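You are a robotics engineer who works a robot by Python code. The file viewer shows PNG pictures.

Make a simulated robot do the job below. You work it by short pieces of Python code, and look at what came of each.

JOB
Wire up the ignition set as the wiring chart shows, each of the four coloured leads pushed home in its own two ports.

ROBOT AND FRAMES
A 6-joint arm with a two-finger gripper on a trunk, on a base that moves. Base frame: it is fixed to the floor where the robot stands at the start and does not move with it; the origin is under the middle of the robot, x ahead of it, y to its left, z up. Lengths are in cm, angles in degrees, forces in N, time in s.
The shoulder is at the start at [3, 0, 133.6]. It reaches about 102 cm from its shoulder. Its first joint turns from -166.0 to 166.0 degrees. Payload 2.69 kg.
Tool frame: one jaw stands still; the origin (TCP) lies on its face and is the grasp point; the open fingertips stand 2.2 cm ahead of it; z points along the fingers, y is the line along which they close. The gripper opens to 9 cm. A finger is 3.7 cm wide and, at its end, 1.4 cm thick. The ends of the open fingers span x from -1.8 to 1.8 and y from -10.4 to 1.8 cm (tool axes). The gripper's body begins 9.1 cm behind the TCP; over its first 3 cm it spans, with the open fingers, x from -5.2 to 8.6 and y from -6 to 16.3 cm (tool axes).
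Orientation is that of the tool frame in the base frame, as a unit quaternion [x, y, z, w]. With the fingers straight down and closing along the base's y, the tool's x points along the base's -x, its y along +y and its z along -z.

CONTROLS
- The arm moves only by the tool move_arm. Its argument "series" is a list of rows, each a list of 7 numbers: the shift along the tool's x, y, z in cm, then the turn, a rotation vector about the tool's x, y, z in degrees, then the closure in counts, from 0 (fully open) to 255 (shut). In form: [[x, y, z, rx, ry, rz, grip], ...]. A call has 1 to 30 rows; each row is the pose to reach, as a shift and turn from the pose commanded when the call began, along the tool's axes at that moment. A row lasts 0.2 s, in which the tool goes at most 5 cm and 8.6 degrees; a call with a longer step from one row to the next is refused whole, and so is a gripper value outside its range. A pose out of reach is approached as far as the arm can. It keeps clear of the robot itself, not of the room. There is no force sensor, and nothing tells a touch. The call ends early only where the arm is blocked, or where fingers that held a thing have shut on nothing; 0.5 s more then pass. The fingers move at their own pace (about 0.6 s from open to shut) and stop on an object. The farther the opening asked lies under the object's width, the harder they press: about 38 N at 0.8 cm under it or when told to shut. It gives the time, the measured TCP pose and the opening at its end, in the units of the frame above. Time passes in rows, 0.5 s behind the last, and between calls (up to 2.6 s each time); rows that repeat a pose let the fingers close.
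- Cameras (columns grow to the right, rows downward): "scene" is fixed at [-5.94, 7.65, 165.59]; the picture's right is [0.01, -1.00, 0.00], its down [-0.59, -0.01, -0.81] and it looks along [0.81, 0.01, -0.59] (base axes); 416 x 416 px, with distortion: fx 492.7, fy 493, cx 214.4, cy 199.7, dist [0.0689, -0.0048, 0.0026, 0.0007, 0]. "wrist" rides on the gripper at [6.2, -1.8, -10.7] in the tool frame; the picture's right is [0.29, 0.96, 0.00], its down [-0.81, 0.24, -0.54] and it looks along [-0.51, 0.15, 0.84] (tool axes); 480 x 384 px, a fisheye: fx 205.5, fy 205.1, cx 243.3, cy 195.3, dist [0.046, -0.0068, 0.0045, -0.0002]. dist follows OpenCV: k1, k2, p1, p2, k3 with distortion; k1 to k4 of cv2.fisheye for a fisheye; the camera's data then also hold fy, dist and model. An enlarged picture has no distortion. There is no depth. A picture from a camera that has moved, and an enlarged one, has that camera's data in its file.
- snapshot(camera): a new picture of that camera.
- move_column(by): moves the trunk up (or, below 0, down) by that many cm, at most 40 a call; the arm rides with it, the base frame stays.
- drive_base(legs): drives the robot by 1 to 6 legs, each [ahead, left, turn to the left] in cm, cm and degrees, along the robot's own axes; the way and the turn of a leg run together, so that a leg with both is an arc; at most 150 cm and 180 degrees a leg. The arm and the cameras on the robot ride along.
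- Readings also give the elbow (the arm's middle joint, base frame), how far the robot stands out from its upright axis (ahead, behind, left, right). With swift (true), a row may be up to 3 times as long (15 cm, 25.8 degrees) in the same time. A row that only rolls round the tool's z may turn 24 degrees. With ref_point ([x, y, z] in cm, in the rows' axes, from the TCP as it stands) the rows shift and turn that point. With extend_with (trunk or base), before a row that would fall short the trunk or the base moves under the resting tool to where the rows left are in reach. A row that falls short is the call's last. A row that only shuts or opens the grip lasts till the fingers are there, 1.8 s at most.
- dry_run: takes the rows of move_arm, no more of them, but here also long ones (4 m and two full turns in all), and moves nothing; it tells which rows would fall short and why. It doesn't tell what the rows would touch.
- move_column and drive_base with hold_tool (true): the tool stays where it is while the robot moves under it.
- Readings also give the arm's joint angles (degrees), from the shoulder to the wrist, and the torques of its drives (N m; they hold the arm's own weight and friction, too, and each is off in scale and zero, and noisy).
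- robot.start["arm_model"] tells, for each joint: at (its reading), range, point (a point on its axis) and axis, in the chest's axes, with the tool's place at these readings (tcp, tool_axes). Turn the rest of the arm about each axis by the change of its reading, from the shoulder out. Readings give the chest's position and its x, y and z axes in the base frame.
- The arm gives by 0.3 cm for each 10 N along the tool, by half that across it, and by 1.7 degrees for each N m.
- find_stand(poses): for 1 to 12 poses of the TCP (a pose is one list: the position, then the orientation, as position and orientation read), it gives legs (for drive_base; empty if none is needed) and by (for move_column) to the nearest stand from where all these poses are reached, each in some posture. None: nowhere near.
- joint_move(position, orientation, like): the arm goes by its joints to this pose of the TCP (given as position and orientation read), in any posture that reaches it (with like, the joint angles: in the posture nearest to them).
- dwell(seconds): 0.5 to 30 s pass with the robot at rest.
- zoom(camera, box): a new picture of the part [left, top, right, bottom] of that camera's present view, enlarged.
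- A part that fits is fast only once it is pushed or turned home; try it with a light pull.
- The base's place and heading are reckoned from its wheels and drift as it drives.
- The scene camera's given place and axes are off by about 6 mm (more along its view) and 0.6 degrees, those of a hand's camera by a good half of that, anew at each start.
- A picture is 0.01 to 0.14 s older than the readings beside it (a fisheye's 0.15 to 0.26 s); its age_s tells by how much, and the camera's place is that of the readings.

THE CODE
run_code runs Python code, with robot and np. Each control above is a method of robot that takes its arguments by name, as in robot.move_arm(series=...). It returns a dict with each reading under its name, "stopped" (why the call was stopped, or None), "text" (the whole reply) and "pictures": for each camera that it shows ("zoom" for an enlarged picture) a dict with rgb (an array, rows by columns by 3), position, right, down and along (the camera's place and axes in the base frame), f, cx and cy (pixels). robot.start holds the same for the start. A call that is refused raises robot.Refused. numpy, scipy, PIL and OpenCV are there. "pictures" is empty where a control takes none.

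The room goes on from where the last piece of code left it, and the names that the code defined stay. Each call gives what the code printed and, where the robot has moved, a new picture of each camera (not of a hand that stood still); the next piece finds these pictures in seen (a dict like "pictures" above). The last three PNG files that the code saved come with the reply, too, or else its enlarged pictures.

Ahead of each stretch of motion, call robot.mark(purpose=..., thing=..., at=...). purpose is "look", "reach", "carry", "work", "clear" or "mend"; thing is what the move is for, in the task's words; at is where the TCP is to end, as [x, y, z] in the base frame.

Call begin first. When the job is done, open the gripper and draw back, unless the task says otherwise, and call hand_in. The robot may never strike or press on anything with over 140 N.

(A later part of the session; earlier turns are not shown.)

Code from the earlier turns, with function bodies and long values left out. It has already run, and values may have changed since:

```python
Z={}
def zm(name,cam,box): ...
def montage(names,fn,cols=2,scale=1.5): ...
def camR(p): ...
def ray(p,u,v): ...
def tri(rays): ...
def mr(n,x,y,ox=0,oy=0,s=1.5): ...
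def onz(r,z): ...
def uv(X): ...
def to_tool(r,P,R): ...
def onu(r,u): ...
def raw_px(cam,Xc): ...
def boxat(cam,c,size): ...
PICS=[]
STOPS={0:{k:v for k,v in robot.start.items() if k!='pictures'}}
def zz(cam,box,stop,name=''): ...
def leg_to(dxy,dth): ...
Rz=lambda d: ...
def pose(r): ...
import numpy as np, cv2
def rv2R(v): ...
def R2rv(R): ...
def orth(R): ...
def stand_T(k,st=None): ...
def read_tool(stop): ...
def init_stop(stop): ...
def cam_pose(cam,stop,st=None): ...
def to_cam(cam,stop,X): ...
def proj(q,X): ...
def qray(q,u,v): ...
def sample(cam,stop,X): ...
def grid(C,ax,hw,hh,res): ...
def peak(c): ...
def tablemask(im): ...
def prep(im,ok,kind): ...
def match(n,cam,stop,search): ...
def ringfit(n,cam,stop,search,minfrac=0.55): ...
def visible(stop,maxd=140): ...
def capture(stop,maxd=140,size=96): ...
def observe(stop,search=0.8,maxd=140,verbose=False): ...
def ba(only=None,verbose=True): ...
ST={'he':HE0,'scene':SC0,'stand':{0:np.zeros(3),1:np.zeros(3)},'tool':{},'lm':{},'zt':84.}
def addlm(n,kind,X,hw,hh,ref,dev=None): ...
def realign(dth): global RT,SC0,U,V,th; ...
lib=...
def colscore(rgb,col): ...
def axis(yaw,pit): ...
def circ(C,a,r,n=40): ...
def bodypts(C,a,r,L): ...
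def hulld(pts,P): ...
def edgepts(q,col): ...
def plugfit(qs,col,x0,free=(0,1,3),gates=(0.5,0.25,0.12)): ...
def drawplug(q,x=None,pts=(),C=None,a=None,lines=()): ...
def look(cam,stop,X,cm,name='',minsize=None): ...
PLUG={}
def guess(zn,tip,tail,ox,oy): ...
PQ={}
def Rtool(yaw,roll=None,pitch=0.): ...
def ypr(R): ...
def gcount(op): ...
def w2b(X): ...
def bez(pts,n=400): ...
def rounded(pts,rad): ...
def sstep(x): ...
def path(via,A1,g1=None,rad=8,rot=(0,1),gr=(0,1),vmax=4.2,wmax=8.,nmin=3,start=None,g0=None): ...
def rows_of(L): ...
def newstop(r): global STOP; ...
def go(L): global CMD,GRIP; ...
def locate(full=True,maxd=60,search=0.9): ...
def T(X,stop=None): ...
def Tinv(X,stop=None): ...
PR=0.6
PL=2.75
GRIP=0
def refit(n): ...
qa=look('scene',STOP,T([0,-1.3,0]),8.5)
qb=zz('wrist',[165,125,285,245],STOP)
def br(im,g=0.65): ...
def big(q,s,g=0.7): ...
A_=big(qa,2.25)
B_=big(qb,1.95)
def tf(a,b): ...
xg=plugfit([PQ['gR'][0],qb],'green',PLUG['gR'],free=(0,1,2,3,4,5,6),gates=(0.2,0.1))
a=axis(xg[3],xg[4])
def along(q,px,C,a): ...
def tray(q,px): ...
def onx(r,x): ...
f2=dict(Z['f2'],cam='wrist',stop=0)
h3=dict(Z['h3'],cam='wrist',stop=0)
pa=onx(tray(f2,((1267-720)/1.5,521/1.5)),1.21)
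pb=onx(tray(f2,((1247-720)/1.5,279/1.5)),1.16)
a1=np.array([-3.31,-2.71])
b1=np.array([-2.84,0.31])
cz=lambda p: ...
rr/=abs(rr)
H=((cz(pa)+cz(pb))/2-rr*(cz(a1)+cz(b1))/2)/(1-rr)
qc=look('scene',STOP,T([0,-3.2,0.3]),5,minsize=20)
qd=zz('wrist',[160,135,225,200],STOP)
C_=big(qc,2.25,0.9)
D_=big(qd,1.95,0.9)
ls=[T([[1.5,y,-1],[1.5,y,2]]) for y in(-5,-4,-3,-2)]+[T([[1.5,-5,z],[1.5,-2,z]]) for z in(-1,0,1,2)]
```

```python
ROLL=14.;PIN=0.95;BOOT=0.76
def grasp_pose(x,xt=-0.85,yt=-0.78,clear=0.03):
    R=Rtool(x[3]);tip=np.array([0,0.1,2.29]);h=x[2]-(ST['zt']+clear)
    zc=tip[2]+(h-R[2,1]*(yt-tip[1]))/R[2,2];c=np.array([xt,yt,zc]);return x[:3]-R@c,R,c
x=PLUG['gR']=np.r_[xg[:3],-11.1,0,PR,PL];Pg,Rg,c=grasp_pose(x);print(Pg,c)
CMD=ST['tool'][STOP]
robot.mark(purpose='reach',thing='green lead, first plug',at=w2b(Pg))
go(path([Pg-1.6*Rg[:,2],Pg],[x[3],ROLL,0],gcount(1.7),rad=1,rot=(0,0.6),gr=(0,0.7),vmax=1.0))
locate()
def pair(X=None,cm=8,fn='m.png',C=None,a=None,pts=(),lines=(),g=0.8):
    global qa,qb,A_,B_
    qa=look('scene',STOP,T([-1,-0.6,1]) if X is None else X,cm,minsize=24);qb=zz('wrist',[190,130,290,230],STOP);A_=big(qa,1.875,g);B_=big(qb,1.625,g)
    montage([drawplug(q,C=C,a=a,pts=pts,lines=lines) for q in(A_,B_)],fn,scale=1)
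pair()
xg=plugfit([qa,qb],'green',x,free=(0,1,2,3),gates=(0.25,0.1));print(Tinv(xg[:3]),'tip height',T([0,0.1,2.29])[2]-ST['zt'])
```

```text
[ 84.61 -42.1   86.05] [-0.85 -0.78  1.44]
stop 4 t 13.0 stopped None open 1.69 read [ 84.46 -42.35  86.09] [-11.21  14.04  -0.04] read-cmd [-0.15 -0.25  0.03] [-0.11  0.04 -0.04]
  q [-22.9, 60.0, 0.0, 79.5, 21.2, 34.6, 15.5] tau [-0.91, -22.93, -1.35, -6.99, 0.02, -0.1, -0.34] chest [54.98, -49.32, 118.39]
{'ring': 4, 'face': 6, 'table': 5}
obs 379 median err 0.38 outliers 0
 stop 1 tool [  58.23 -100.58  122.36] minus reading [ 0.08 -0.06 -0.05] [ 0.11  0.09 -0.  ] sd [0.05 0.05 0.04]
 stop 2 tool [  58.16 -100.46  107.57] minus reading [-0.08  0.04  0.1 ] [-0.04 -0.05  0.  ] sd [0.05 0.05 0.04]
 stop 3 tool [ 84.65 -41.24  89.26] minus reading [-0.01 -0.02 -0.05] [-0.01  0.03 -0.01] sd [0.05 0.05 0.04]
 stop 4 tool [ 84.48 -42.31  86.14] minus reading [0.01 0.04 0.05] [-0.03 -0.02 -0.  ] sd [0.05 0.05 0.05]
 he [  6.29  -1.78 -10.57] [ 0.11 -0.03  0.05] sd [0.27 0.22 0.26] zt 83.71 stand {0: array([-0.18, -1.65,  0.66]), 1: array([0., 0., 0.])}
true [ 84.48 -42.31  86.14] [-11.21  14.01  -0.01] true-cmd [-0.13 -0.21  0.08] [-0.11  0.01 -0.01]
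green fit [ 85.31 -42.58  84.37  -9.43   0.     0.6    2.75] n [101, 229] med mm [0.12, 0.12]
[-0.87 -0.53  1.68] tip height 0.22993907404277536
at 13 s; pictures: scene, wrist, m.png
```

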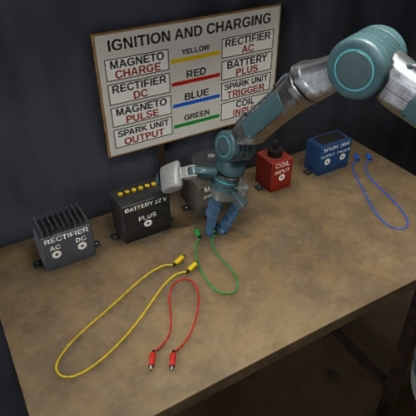

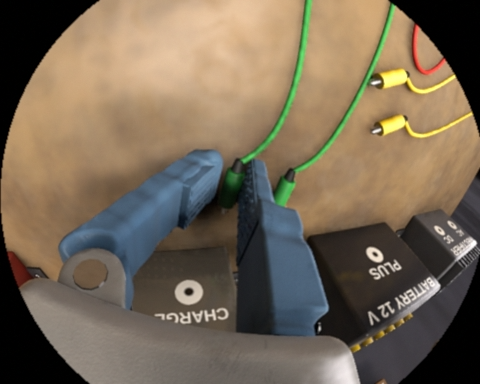

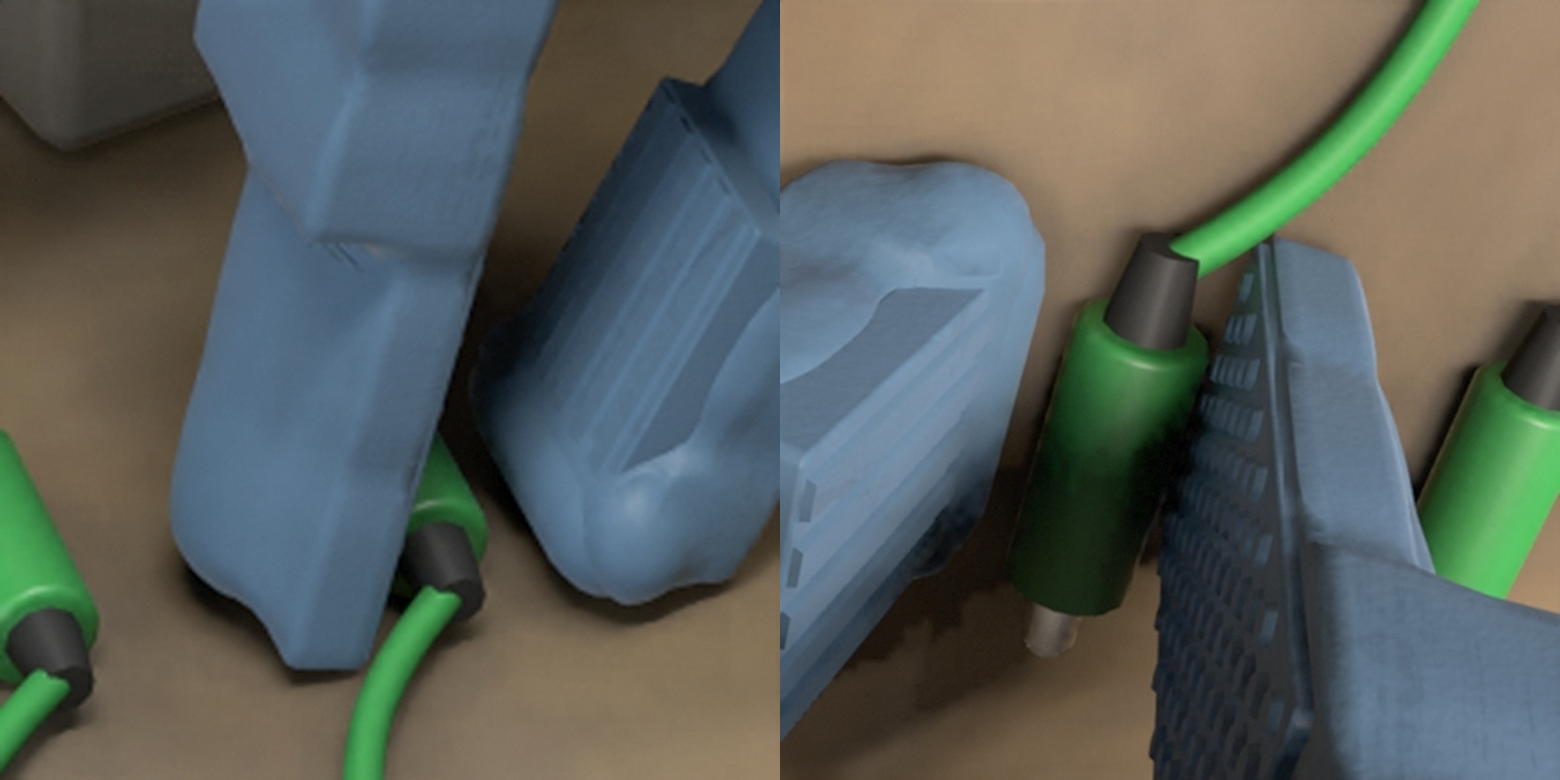

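```python
HEP=np.array([6.26,-1.9,-10.67])
lib=lib.replace("(st['he'][0]-HE0[0])/0.3","(st['he'][0]-HEP)/0.005");exec(lib)
ba()
print('tip height',T([[1.4,0.25,2.29],[-1.4,0.25,2.29],[0,0.1,2.29]])[:,2]-ST['zt'])
def tf(a,b,w=780):
    X,e=tri([qray(A_,*a),qray(B_,b[0]-w,b[1])]);return Tinv(X),'h',round(X[2]-ST['zt'],2),e[0].round(3)
for n,a,b in [('fix tip inner',(362,668),(1277,239)),('outer',(292,670),(1354,262)),('nose',(630,603),(970,163)),('mov outer',(730,580),(840,160)),('pad low',(622,473),(983,290)),('boot',(456,595),(1171,252))]: print(n,*tf(a,b))
xg=plugfit([qa,qb],'green',x,free=(0,1,2,3),gates=(0.25,0.1));print(Tinv(xg[:3]))
for s in(3,4):print(s,ST['tool'][s][0]-STOPS[s]['cmd'][0])
```

```text
obs 379 median err 0.38 outliers 0
 stop 1 tool [  58.23 -100.59  122.34] minus reading [ 0.07 -0.07 -0.06] [ 0.11  0.09 -0.  ] sd [0.05 0.05 0.04]
 stop 2 tool [  58.15 -100.47  107.56] minus reading [-0.08  0.04  0.09] [-0.04 -0.06  0.  ] sd [0.05 0.05 0.04]
 stop 3 tool [ 84.65 -41.23  89.27] minus reading [-0.01 -0.01 -0.05] [-0.01  0.02 -0.01] sd [0.05 0.05 0.04]
 stop 4 tool [ 84.48 -42.3   86.16] minus reading [0.02 0.05 0.07] [-0.03 -0.02 -0.  ] sd [0.05 0.05 0.04]
 he [  6.26  -1.9  -10.67] [ 0.11 -0.02  0.04] sd [0. 0. 0.] zt 83.8 stand {0: array([-0.12, -1.68,  0.67]), 1: array([0., 0., 0.])}
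tip height [0.19 0.19 0.16]
fix tip inner [1.4  0.26 2.34] h 0.14 0.057
outer [1.39 1.01 2.36] h 0.31 0.057
nose [ 1.55 -2.46  1.55] h 0.26 0.016
mov outer [ 1.37 -3.53  1.38] h 0.16 0.047
pad low [ 1.14 -2.13  0.19] h 1.65 0.036
boot [ 1.27 -0.66  1.6 ] h 0.64 0.007
green fit [ 85.31 -42.71  84.47  -9.38   0.     0.6    2.75] n [103, 233] med mm [0.12, 0.12]
[-0.9  -0.64  1.58]
3 [0.04 0.04 0.11]
4 [-0.13 -0.2   0.1 ]
at 13 s; pictures: none, as the robot has not moved
```

```python
robot.mark(purpose='reach',thing='green lead, first plug',at=w2b(Pg))
P,R=CMD;P=P+[0,0.03,-0.15]
go([(P,R,GRIP),(P,R,255)])
locate();pair()
print('tip height',T([0,0.1,2.29])[2]-ST['zt'])
xg=plugfit([qa,qb],'green',xg,free=(0,1,2,3),gates=(0.25,0.1));print(Tinv(xg[:3]))
```

```text
stop 5 t 13.7 stopped None open 0.77 read [ 84.46 -42.35  86.09] [-11.21  14.02  -0.06] read-cmd [-0.15 -0.28  0.19] [-0.11  0.02 -0.06]
  q [-22.9, 60.1, 0.0, 79.2, 21.1, 34.7, 15.6] tau [0.44, -21.25, -1.45, -7.35, -0.01, -0.89, -0.43] chest [54.93, -49.38, 118.48]
{'ring': 4, 'face': 6, 'table': 5}
obs 394 median err 0.37 outliers 0
 stop 2 tool [  58.15 -100.47  107.55] minus reading [-0.08  0.03  0.08] [-0.05 -0.05  0.  ] sd [0.05 0.05 0.03]
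 stop 3 tool [ 84.65 -41.25  89.26] minus reading [-0.01 -0.03 -0.05] [-0.01  0.03 -0.01] sd [0.04 0.04 0.03]
 stop 4 tool [ 84.48 -42.31  86.15] minus reading [0.02 0.03 0.07] [-0.03 -0.01 -0.  ] sd [0.04 0.04 0.03]
 stop 5 tool [ 84.47 -42.31  86.12] minus reading [0.01 0.04 0.03] [-0.   -0.04 -0.  ] sd [0.04 0.04 0.03]
 he [  6.26  -1.9  -10.67] [ 0.11 -0.03  0.04] sd [0. 0. 0.] zt 83.8 stand {0: array([-0.12, -1.69,  0.67]), 1: array([0., 0., 0.])}
true [ 84.47 -42.31  86.12] [-11.21  14.03  -0.01] true-cmd [-0.14 -0.24  0.21] [-0.11  0.03 -0.01]
tip height 0.11747195328042892
green fit [ 85.36 -42.69  84.4  -16.8    0.     0.6    2.75] n [93, 76] med mm [0.18, 0.14]
[-0.95 -0.62  1.61]
at 14 s; pictures: scene, wrist, m.png
```

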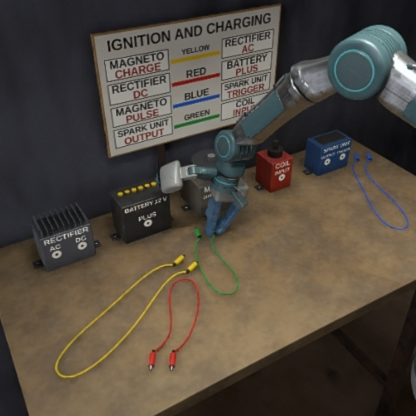

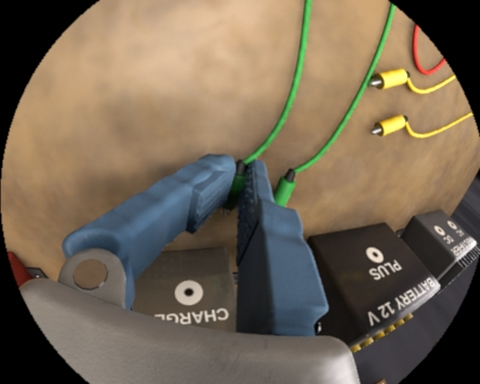

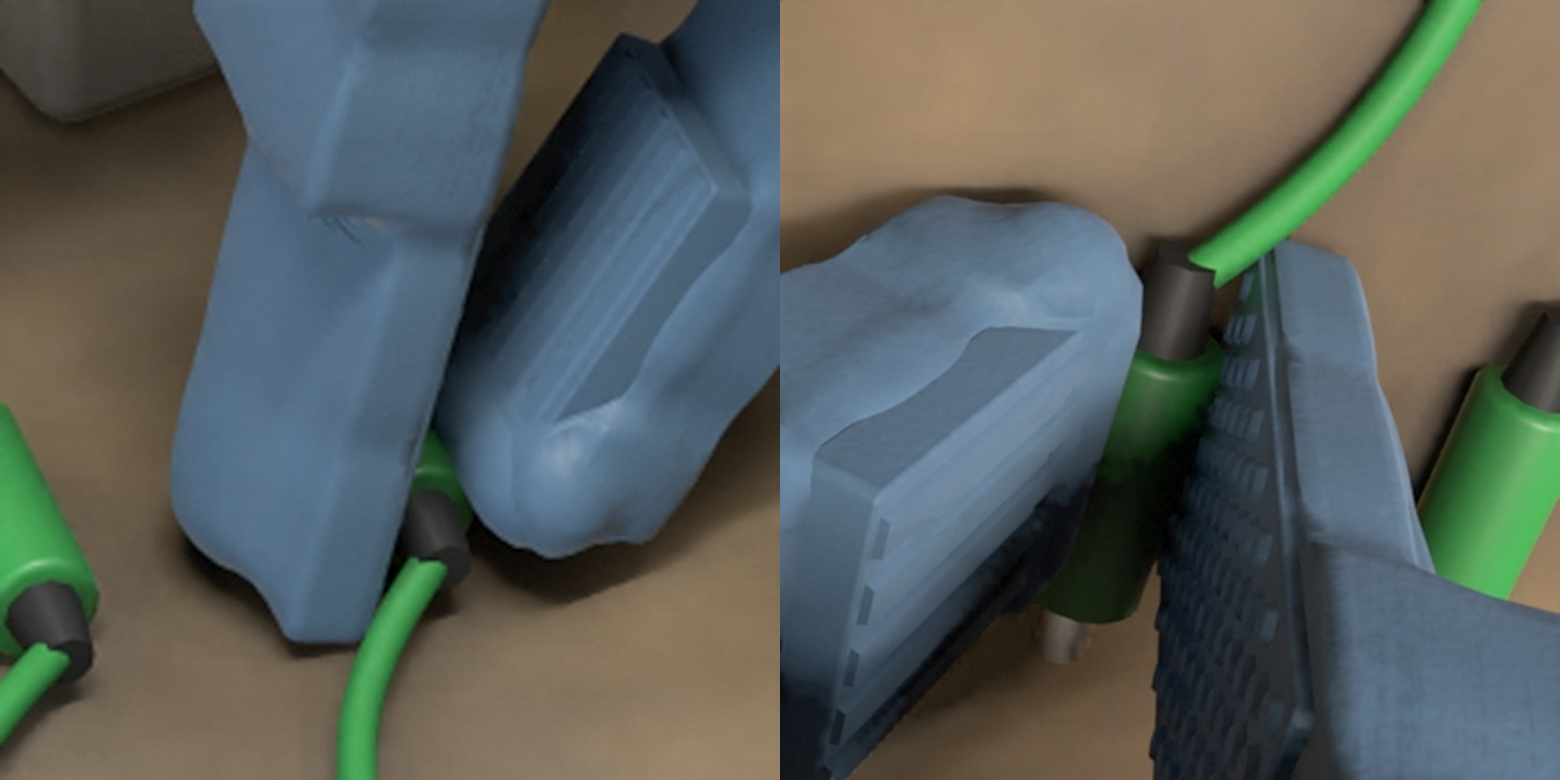

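```python
robot.mark(purpose='carry',thing='green lead to COIL INPUT',at=w2b(ST['lm']['INPUT']-Rtool(0)@[-3.3,-0.55,1.6]))
P,R=CMD
go(path([P+[-0.1,0,1.2],P+[-0.8,-0.6,2.5]],ypr(R)+[1,0,0],rad=1,vmax=1.2))
locate();pair()
```

```text
stop 6 t 14.8 stopped None open 0.77 read [ 83.69 -42.73  88.25] [-10.49  13.89  -0.06] read-cmd [-0.13 -0.06 -0.15] [-0.39 -0.11 -0.06]
  q [-22.8, 56.8, 0.0, 82.3, 20.9, 35.3, 14.9] tau [-0.65, -23.24, -2.21, -7.49, 0.04, -0.08, -0.31] chest [54.99, -49.31, 118.45]
{'ring': 4, 'face': 12, 'table': 9}
obs 419 median err 0.38 outliers 0
 stop 3 tool [ 84.65 -41.26  89.27] minus reading [-0.01 -0.04 -0.04] [-0.02  0.04 -0.02] sd [0.04 0.03 0.03]
 stop 4 tool [ 84.48 -42.32  86.16] minus reading [0.01 0.02 0.08] [-0.04 -0.01 -0.01] sd [0.03 0.03 0.03]
 stop 5 tool [ 84.47 -42.31  86.13] minus reading [0.01 0.03 0.04] [-0.01 -0.04 -0.01] sd [0.03 0.03 0.03]
 stop 6 tool [ 83.68 -42.71  88.21] minus reading [-0.    0.02 -0.05] [ 0.04 -0.02  0.05] sd [0.03 0.03 0.03]
 he [  6.26  -1.9  -10.67] [ 0.1  -0.03  0.04] sd [0. 0. 0.] zt 83.82 stand {0: array([-0.1 , -1.69,  0.65]), 1: array([0., 0., 0.])}
true [ 83.68 -42.71  88.21] [-10.44  13.93  -0.05] true-cmd [-0.13 -0.04 -0.2 ] [-0.34 -0.07 -0.05]
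at 15 s; pictures: scene, wrist, m.png
```

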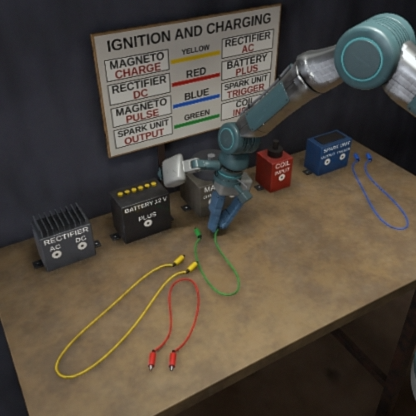

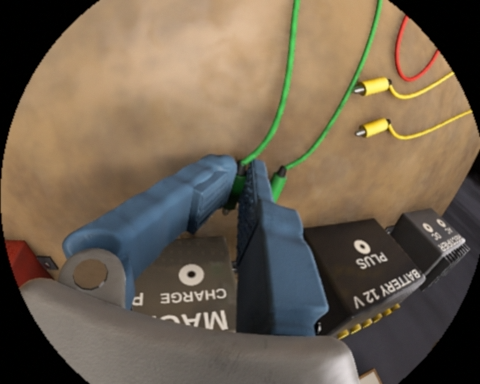

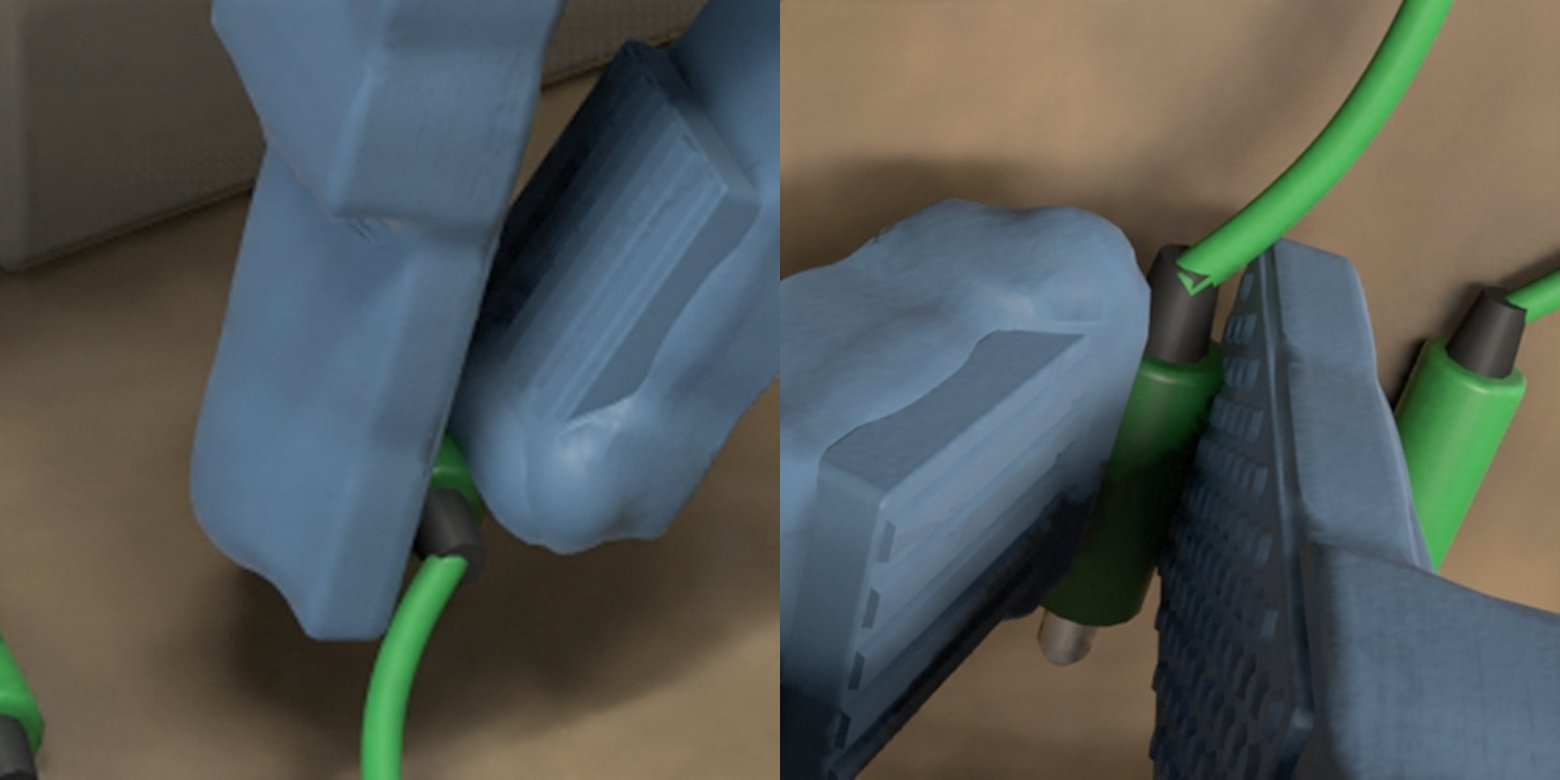

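```python
def onzt(r,z): o,d=r;return o+d*(z-o[2])/d[2]
bt=tf((459,556),(1187,262));print(bt)
print('ball',onzt(tray(B_,(1064-780,641)),1.6))
HAND=np.array([-3.33,-0.52,1.6])
Ri=Rtool(0);port=ST['lm']['INPUT'];Pi=port-Ri@HAND+[-0.7,0,0]
robot.mark(purpose='carry',thing='green lead to COIL INPUT',at=w2b(Pi))
go(path([[83,-55,Pi[2]+0.2],[Pi[0]-3.5,Pi[1],Pi[2]],Pi],[0,ROLL,0],rad=6,rot=(0,0.7),vmax=3.5))
locate();pair(pts=[ST['lm']['INPUT'],T(HAND)])
```

```text
(array([ 1.31, -0.52,  1.32]), 'h', np.float64(2.98), np.float64(0.019))
ball [-3.07 -0.52  1.6 ]
stop 7 t 18.1 stopped None open 0.77 read [ 87.6  -69.58  89.87] [-0.24 14.22 -0.16] read-cmd [-0.22 -0.12 -0.12] [-0.24  0.22 -0.16]
  q [1.9, 56.2, 0.0, 80.4, 19.8, 46.0, -17.7] tau [-0.84, -24.12, -1.81, -7.63, 0.11, 0.33, -0.34] chest [55.1, -49.39, 118.51]
{'ring': 4, 'face': 11, 'table': 11}
obs 447 median err 0.39 outliers 0
 stop 4 tool [ 84.48 -42.31  86.15] minus reading [0.02 0.04 0.06] [-0.03 -0.01 -0.02] sd [0.03 0.03 0.03]
 stop 5 tool [ 84.47 -42.3   86.11] minus reading [0.01 0.05 0.02] [ 0.   -0.04 -0.03] sd [0.03 0.03 0.03]
 stop 6 tool [ 83.69 -42.69  88.19] minus reading [ 0.    0.03 -0.06] [ 0.05 -0.02  0.04] sd [0.03 0.03 0.03]
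 stop 7 tool [ 87.55 -69.66  89.93] minus reading [-0.05 -0.07  0.07] [-0.06  0.03  0.08] sd [0.03 0.03 0.03]
 he [  6.26  -1.9  -10.67] [ 0.11 -0.01  0.01] sd [0. 0. 0.] zt 83.8 stand {0: array([-0.08, -1.69,  0.64]), 1: array([0., 0., 0.])}
true [ 87.55 -69.66  89.93] [-0.16 14.16 -0.18] true-cmd [-0.26 -0.2  -0.05] [-0.16  0.16 -0.18]
at 18 s; pictures: scene, wrist, m.png
```

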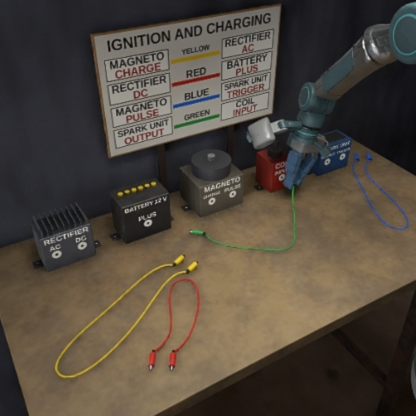

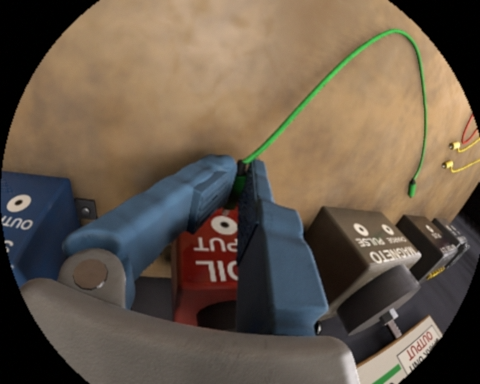

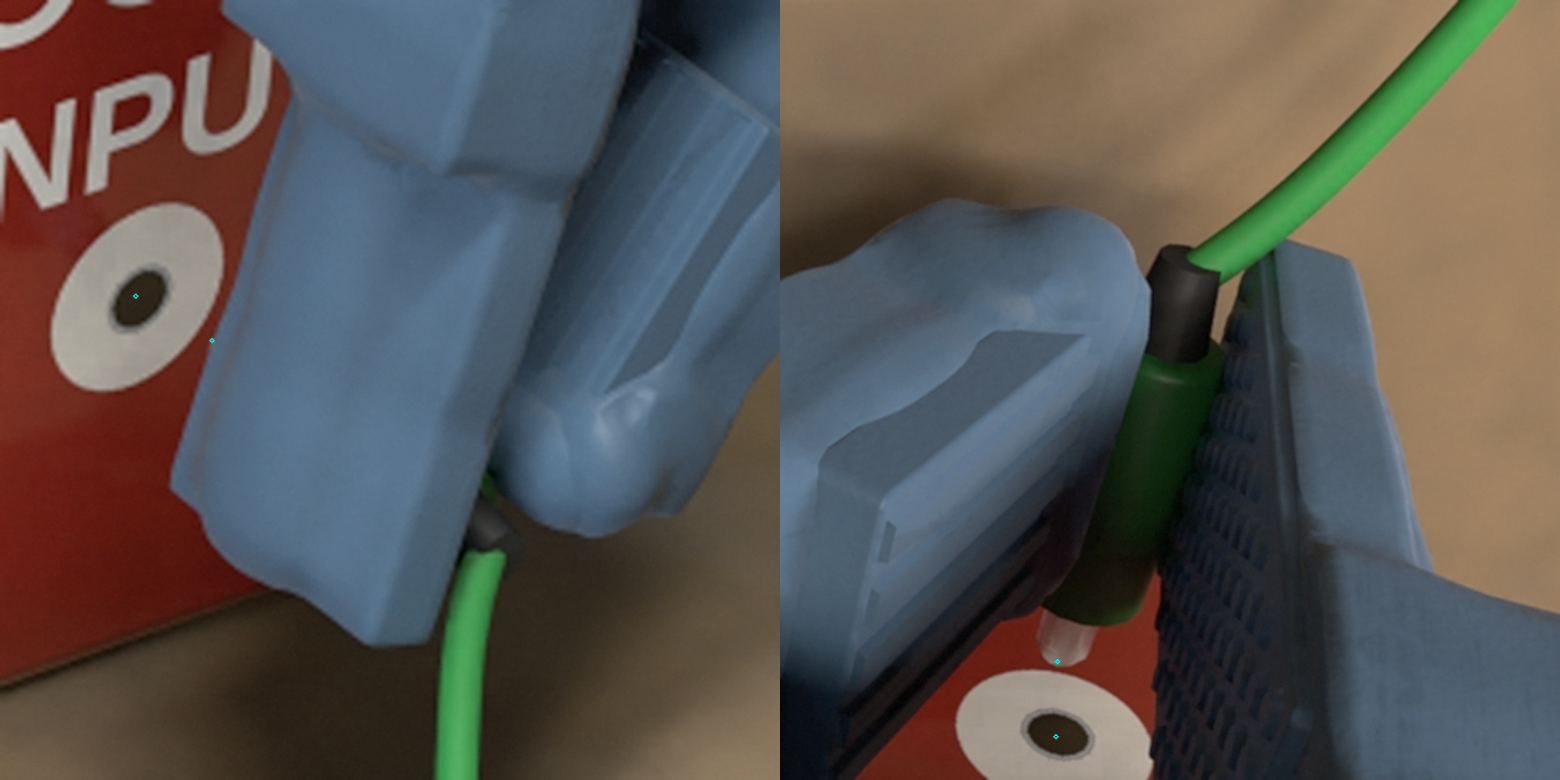

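```python
def drawfull(q,C,a,pts=()):
    im=q['rgb'].copy()
    def pl(P,c,hull=False):
        p=proj(q,P)
        if hull: p=cv2.convexHull(p.astype(np.float32))[:,0]
        cv2.polylines(im,[np.round(np.clip(p,-3000,3000)*16).astype(np.int32)],True,c,1,cv2.LINE_AA,4)
    pl(bodypts(C,a,PR,PL),(255,255,255),True);pl(circ(C-a*(PL/2+BOOT),a,0.27),(255,0,255));pl(circ(C-a*PL/2,a,0.39),(255,255,0))
    pl(np.vstack([circ(C+a*PL/2,a,.28)]+[circ(C+a*(PL/2+PIN-.28+.28*np.sin(t)),a,.28*np.cos(t)+1e-3) for t in np.linspace(0,np.pi/2,8)]),(0,255,255),True)
    for p in pts: cv2.circle(im,tuple(np.round(proj(q,np.array(p))*16).astype(int).tolist()),32,(255,255,0),1,cv2.LINE_AA,4)
    return im
BL=PL+BOOT+PIN-0.28
def inhand(bs,bw,ball,w=780):
    Bt,e=tri([qray(A_,*bs),qray(B_,bw[0]-w,bw[1])]);o,d=qray(B_,ball[0]-w,ball[1]);m=(Bt-o)@d;t=m+np.sqrt(BL**2-np.sum((Bt-o)**2)+m*m);a=(o+t*d-Bt)/BL;C=Bt+a*(BOOT+PL/2)
    print('boot',Tinv(Bt),'miss',e[0].round(3),'tip',Tinv(C+a*(PL/2+PIN)),'axis',a@ST['tool'][STOP][1]);return C,a
C,a=inhand((502,552),(1188,261),(1064,641))
q1=big(look('scene',STOP,C-a*1.8,3,minsize=14),1.5,.6);q2=big(zz('wrist',[208,156,270,218],STOP),1.3,.6)
q3=[q for q in PICS if q['stop']==3 and q['cam']=='wrist' and q['name']==''][-2];x3=plugfit([PQ['gR'][0],q3],'green',PLUG['gR'],free=(0,1,2,3),gates=(0.2,0.1))
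i3=drawfull(big(q3,2.6),x3[:3],axis(x3[3],0))[130:754,300:924]
montage([drawfull(q1,C,a),drawfull(q2,C,a),i3,q1['rgb'],q2['rgb']],'m.png',cols=3,scale=1)
```

```text
boot [ 1.28 -0.51  1.47] miss 0.0 tip [-3.18 -0.54  1.38] axis [-1.   -0.01 -0.02]
green fit [ 85.36 -42.69  84.45 -11.07   0.     0.6    2.75] n [270, 310] med mm [0.07, 0.05]
at 18 s; pictures: m.png
```

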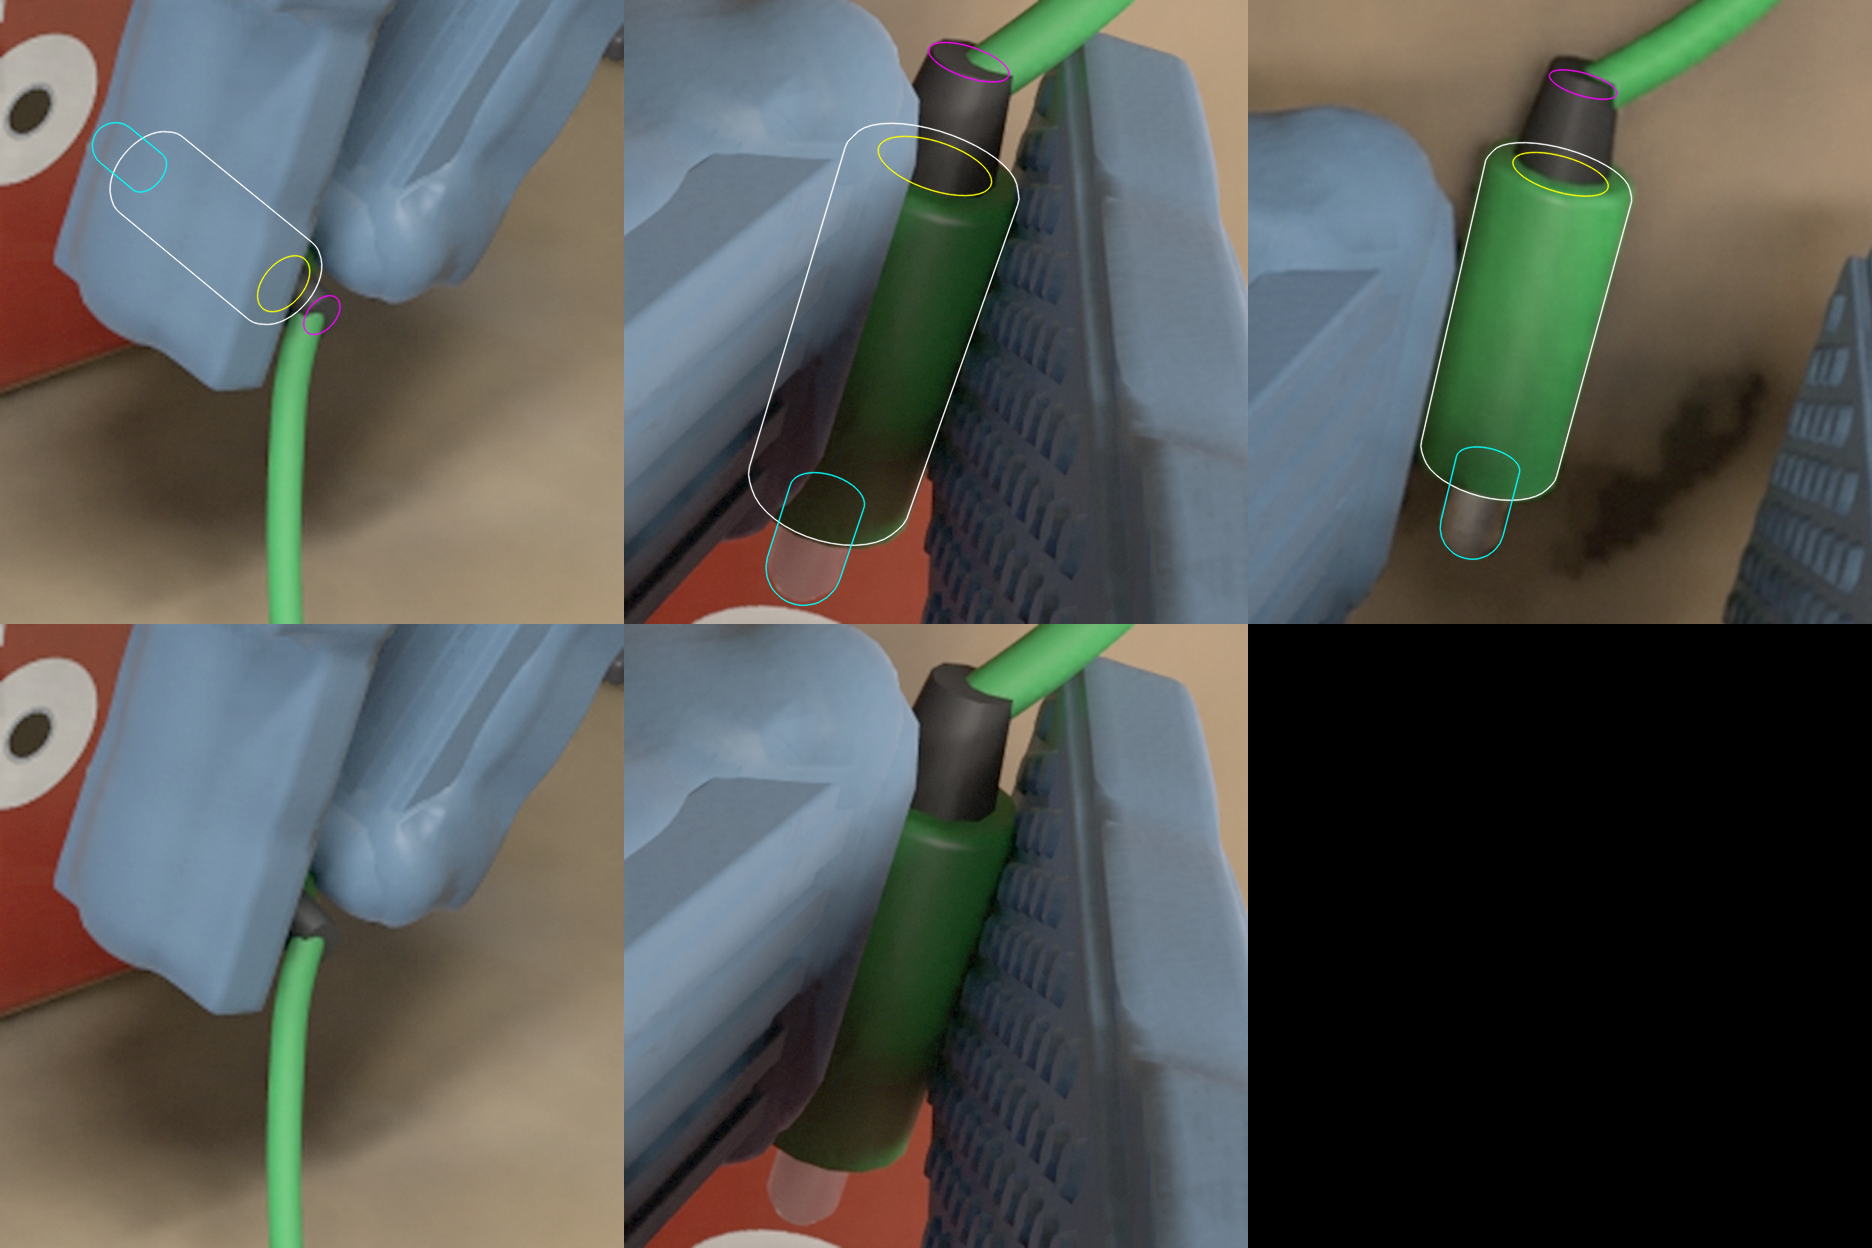

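```python
BOOT=0.82;BL=PL+BOOT+PIN-0.28
C,a=inhand((502,552),(1188,261),(1064,641));HAND=Tinv(C+a*(PL/2+PIN))
port=ST['lm']['INPUT'];err=port-T(HAND);print('to port',err,'ring seen at',ringfit('INPUT','wrist',STOP,0.3)[0]-port)
robot.mark(purpose='work',thing='green plug into COIL INPUT',at=w2b(port-Ri@HAND+[PIN,0,0]))
P,R=CMD;d=err-[0.1,0,0]
go([(P+d*[.3,.6,.6],R,255),(P+d*[.7,1,1],R,255),(P+d,R,255)])
locate(full=False);pair(pts=[port,T(HAND)]);print('to port',port-T(HAND))
```

```text
boot [ 1.28 -0.51  1.47] miss 0.0 tip [-3.24 -0.53  1.46] axis [-1.   -0.01 -0.  ]
to port [ 1.07  0.26 -0.08] ring seen at [ 0. -0.  0.]
stop 8 t 19.3 stopped None open 0.73 read [ 88.62 -69.28  89.82] [-0.23 14.13 -0.16] read-cmd [-0.16 -0.08 -0.09] [-0.23  0.13 -0.16]
  q [1.6, 57.4, 0.0, 77.7, 19.4, 47.3, -16.6] tau [-1.15, -22.98, -1.32, -7.53, 0.22, 0.21, -0.43] chest [55.12, -49.41, 118.51]
{'ring': 4, 'face': 10, 'table': 10}
obs 24 median err 0.57 outliers 0
 stop 8 tool [ 88.42 -69.34  89.83] minus reading [-0.21 -0.06  0.02] [0.05 0.07 0.09] sd [0. 0. 0.]
true [ 88.42 -69.34  89.83] [-0.14 14.18 -0.23] true-cmd [-0.36 -0.14 -0.07] [-0.14  0.18 -0.23]
to port [ 0.2  -0.05  0.02]
at 19 s; pictures: scene, wrist, m.png
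```

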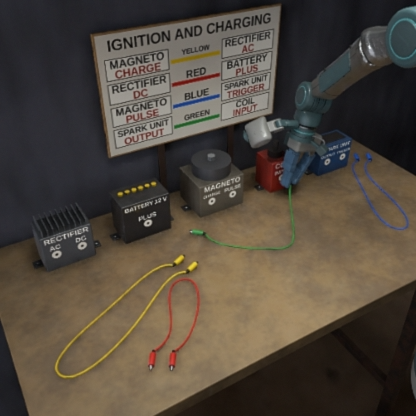

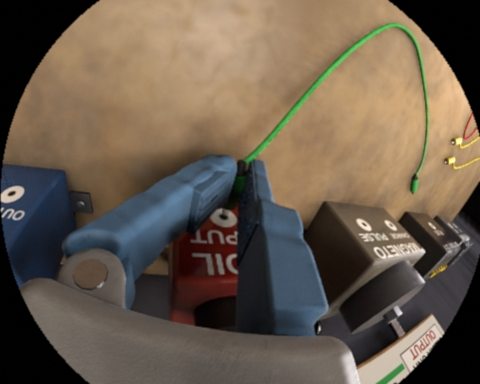

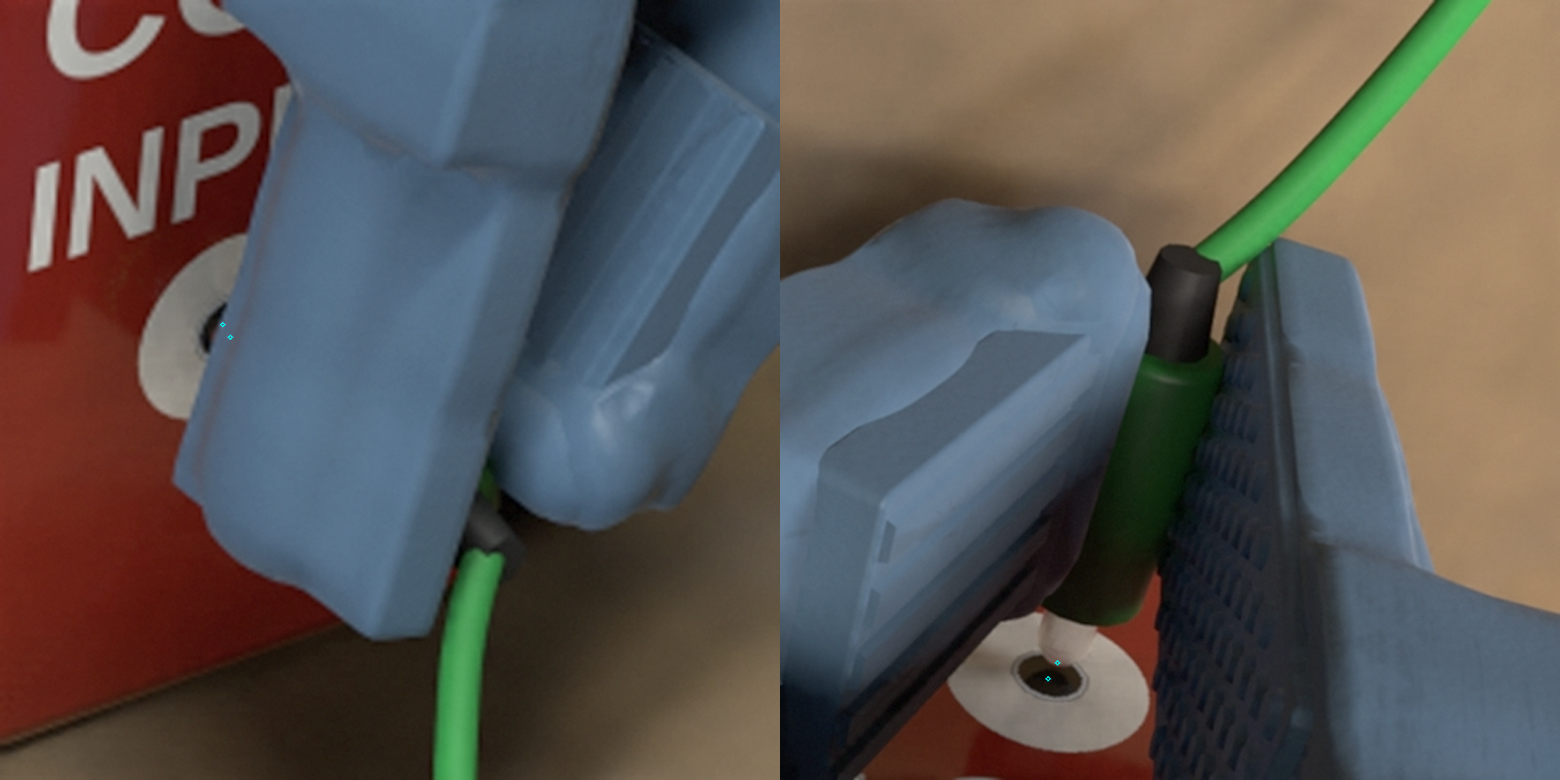

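```python
def push(d,fr=(0.25,0.55,0.8,0.95,1,1)):
    P,R=CMD;d=np.array(d,float);return go([(P+d*[f,min(1,3*f),min(1,3*f)],R,GRIP) for f in fr])
robot.mark(purpose='work',thing='green plug into COIL INPUT',at=w2b(port-Ri@HAND+[PIN,0,0]))
push([1.15+0.35,-0.05,0.02])
locate(full=False);pair(pts=[port,T(HAND)]);print('to port',port-T(HAND))
```

```text
stop 9 t 20.5 stopped None open 0.73 read [ 89.63 -69.31  89.87] [-0.21 14.22 -0.81] read-cmd [-0.65 -0.06 -0.05] [-0.21  0.22 -0.81]
  q [1.5, 59.5, 0.0, 73.5, 18.5, 50.1, -15.4] tau [-0.96, -23.65, -1.75, -13.68, 1.16, -5.69, -0.46] chest [54.79, -49.64, 118.5]
{'ring': 3, 'face': 8, 'table': 10}
obs 21 median err 0.42 outliers 0
 stop 9 tool [ 89.54 -69.44  89.89] minus reading [-0.09 -0.13  0.02] [-0.01 -0.05 -0.01] sd [0.   0.01 0.  ]
true [ 89.54 -69.44  89.89] [-0.22 14.21 -0.77] true-cmd [-0.74 -0.19 -0.03] [-0.22  0.21 -0.77]
to port [-0.91  0.05 -0.  ]
at 21 s; pictures: scene, wrist, m.png
```

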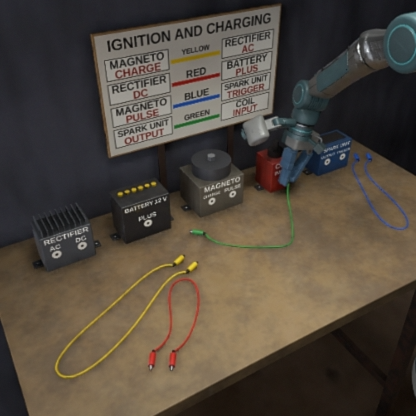

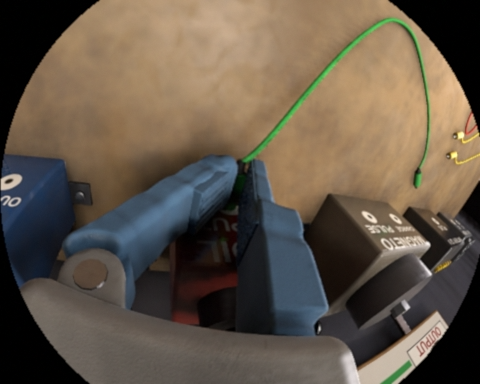

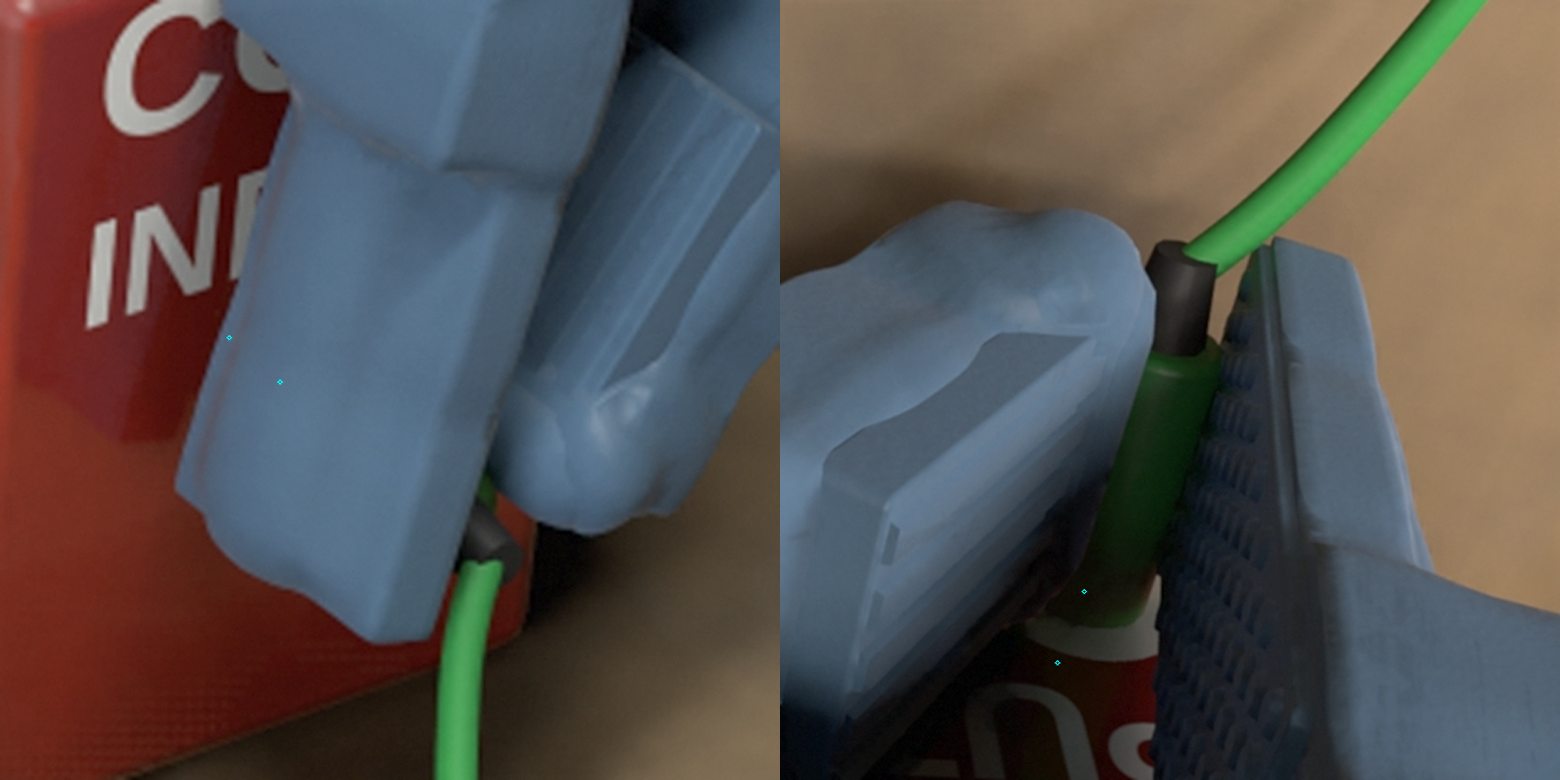

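```python
robot.mark(purpose='work',thing='green plug in COIL INPUT, light pull',at=w2b(ST['tool'][STOP][0]))
push([-0.5,0,0],fr=(0.5,1))
locate(full=False);pair(pts=[port,T(HAND)]);print('to port',port-T(HAND))
```

```text
stop 10 t 21.1 stopped None open 0.73 read [ 89.59 -69.31  89.88] [-0.23 14.21 -0.46] read-cmd [-0.19 -0.06 -0.04] [-0.23  0.21 -0.46]
  q [1.6, 59.0, 0.0, 74.4, 18.8, 49.2, -15.8] tau [-0.35, -22.67, -1.08, -9.24, 0.46, -1.73, -0.45] chest [54.97, -49.43, 118.36]
{'ring': 3, 'face': 8, 'table': 8}
obs 19 median err 0.41 outliers 0
 stop 10 tool [ 89.53 -69.44  89.88] minus reading [-0.06 -0.14 -0.01] [ 0.    0.04 -0.01] sd [0.   0.01 0.  ]
true [ 89.53 -69.44  89.88] [-0.24 14.21 -0.5 ] true-cmd [-0.25 -0.19 -0.05] [-0.24  0.21 -0.5 ]
to port [-0.91  0.05 -0.01]
at 21 s; pictures: scene, wrist, m.png
```

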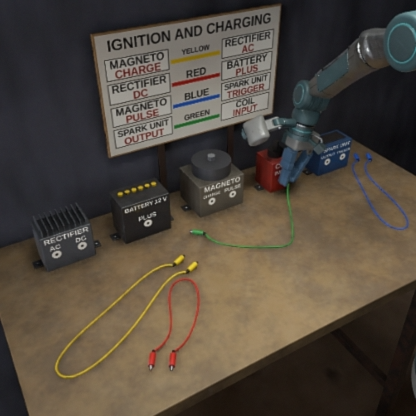

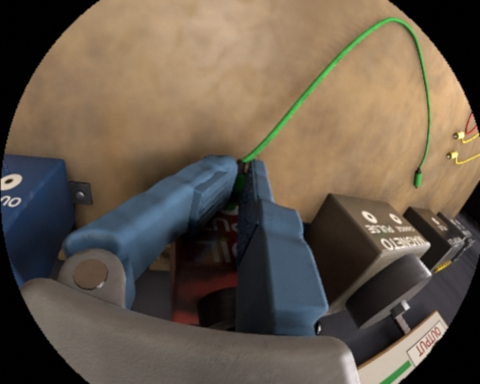

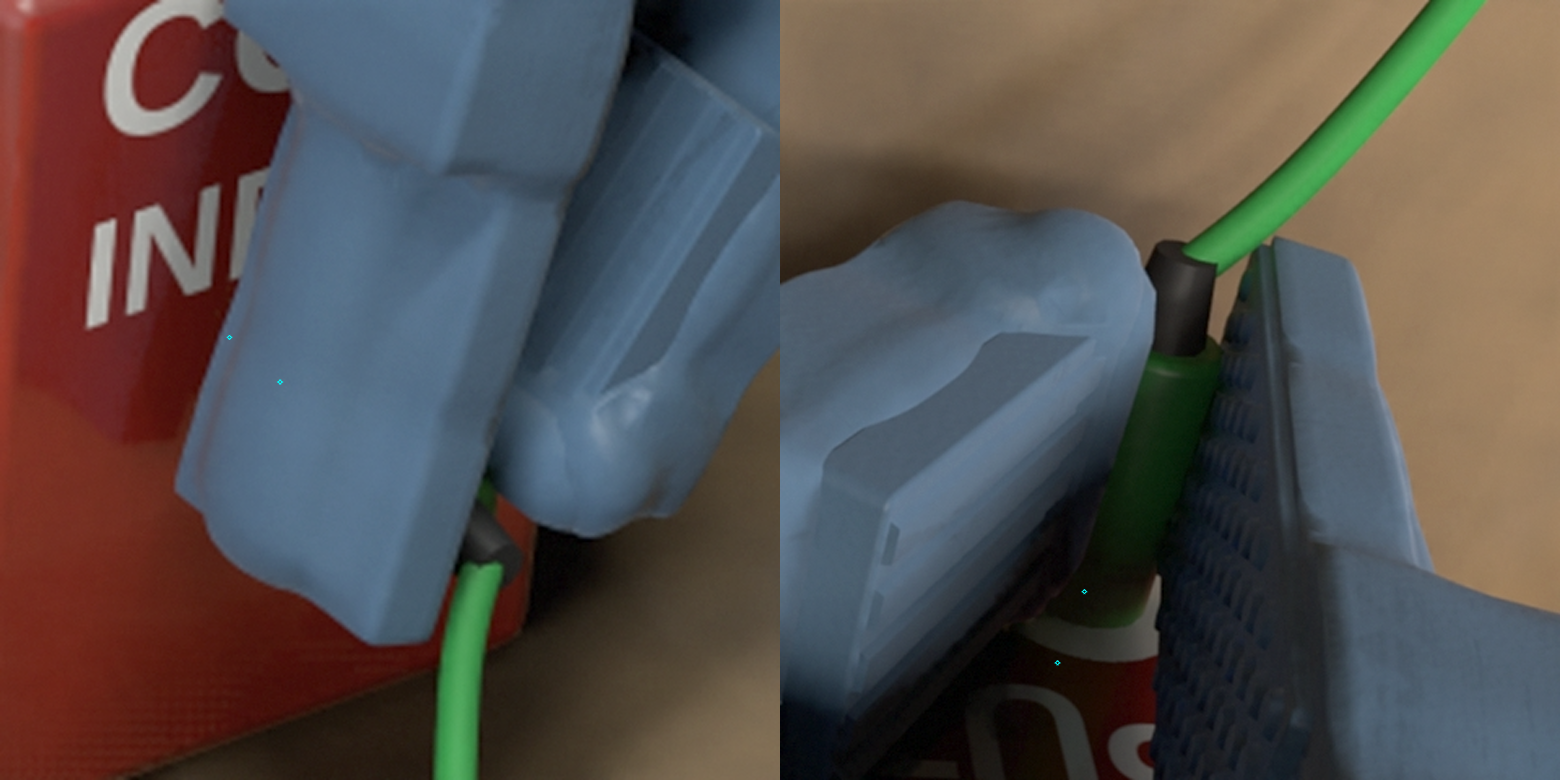

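```python
push([-0.35,0,0],fr=(0.6,1))
locate(full=False);pair(pts=[port,T(HAND)]);print('to port',port-T(HAND))
```

```text
stop 11 t 21.8 stopped None open 0.73 read [ 89.54 -69.29  89.83] [-0.2  14.2   0.06] read-cmd [ 0.11 -0.04 -0.09] [-0.2   0.2   0.06]
  q [1.6, 58.4, 0.0, 75.5, 19.1, 48.2, -16.2] tau [-1.32, -22.27, -1.53, -6.24, 0.21, 1.27, -0.44] chest [55.1, -49.45, 118.47]
{'ring': 3, 'face': 8, 'table': 10}
obs 21 median err 0.47 outliers 0
 stop 11 tool [ 89.52 -69.44  89.86] minus reading [-0.02 -0.15  0.03] [-0.03  0.2  -0.08] sd [0.   0.01 0.  ]
true [ 89.52 -69.44  89.86] [-0.28 14.17 -0.14] true-cmd [ 0.09 -0.19 -0.06] [-0.28  0.17 -0.14]
to port [-0.9   0.05 -0.01]
at 22 s; pictures: scene, wrist, m.png
```

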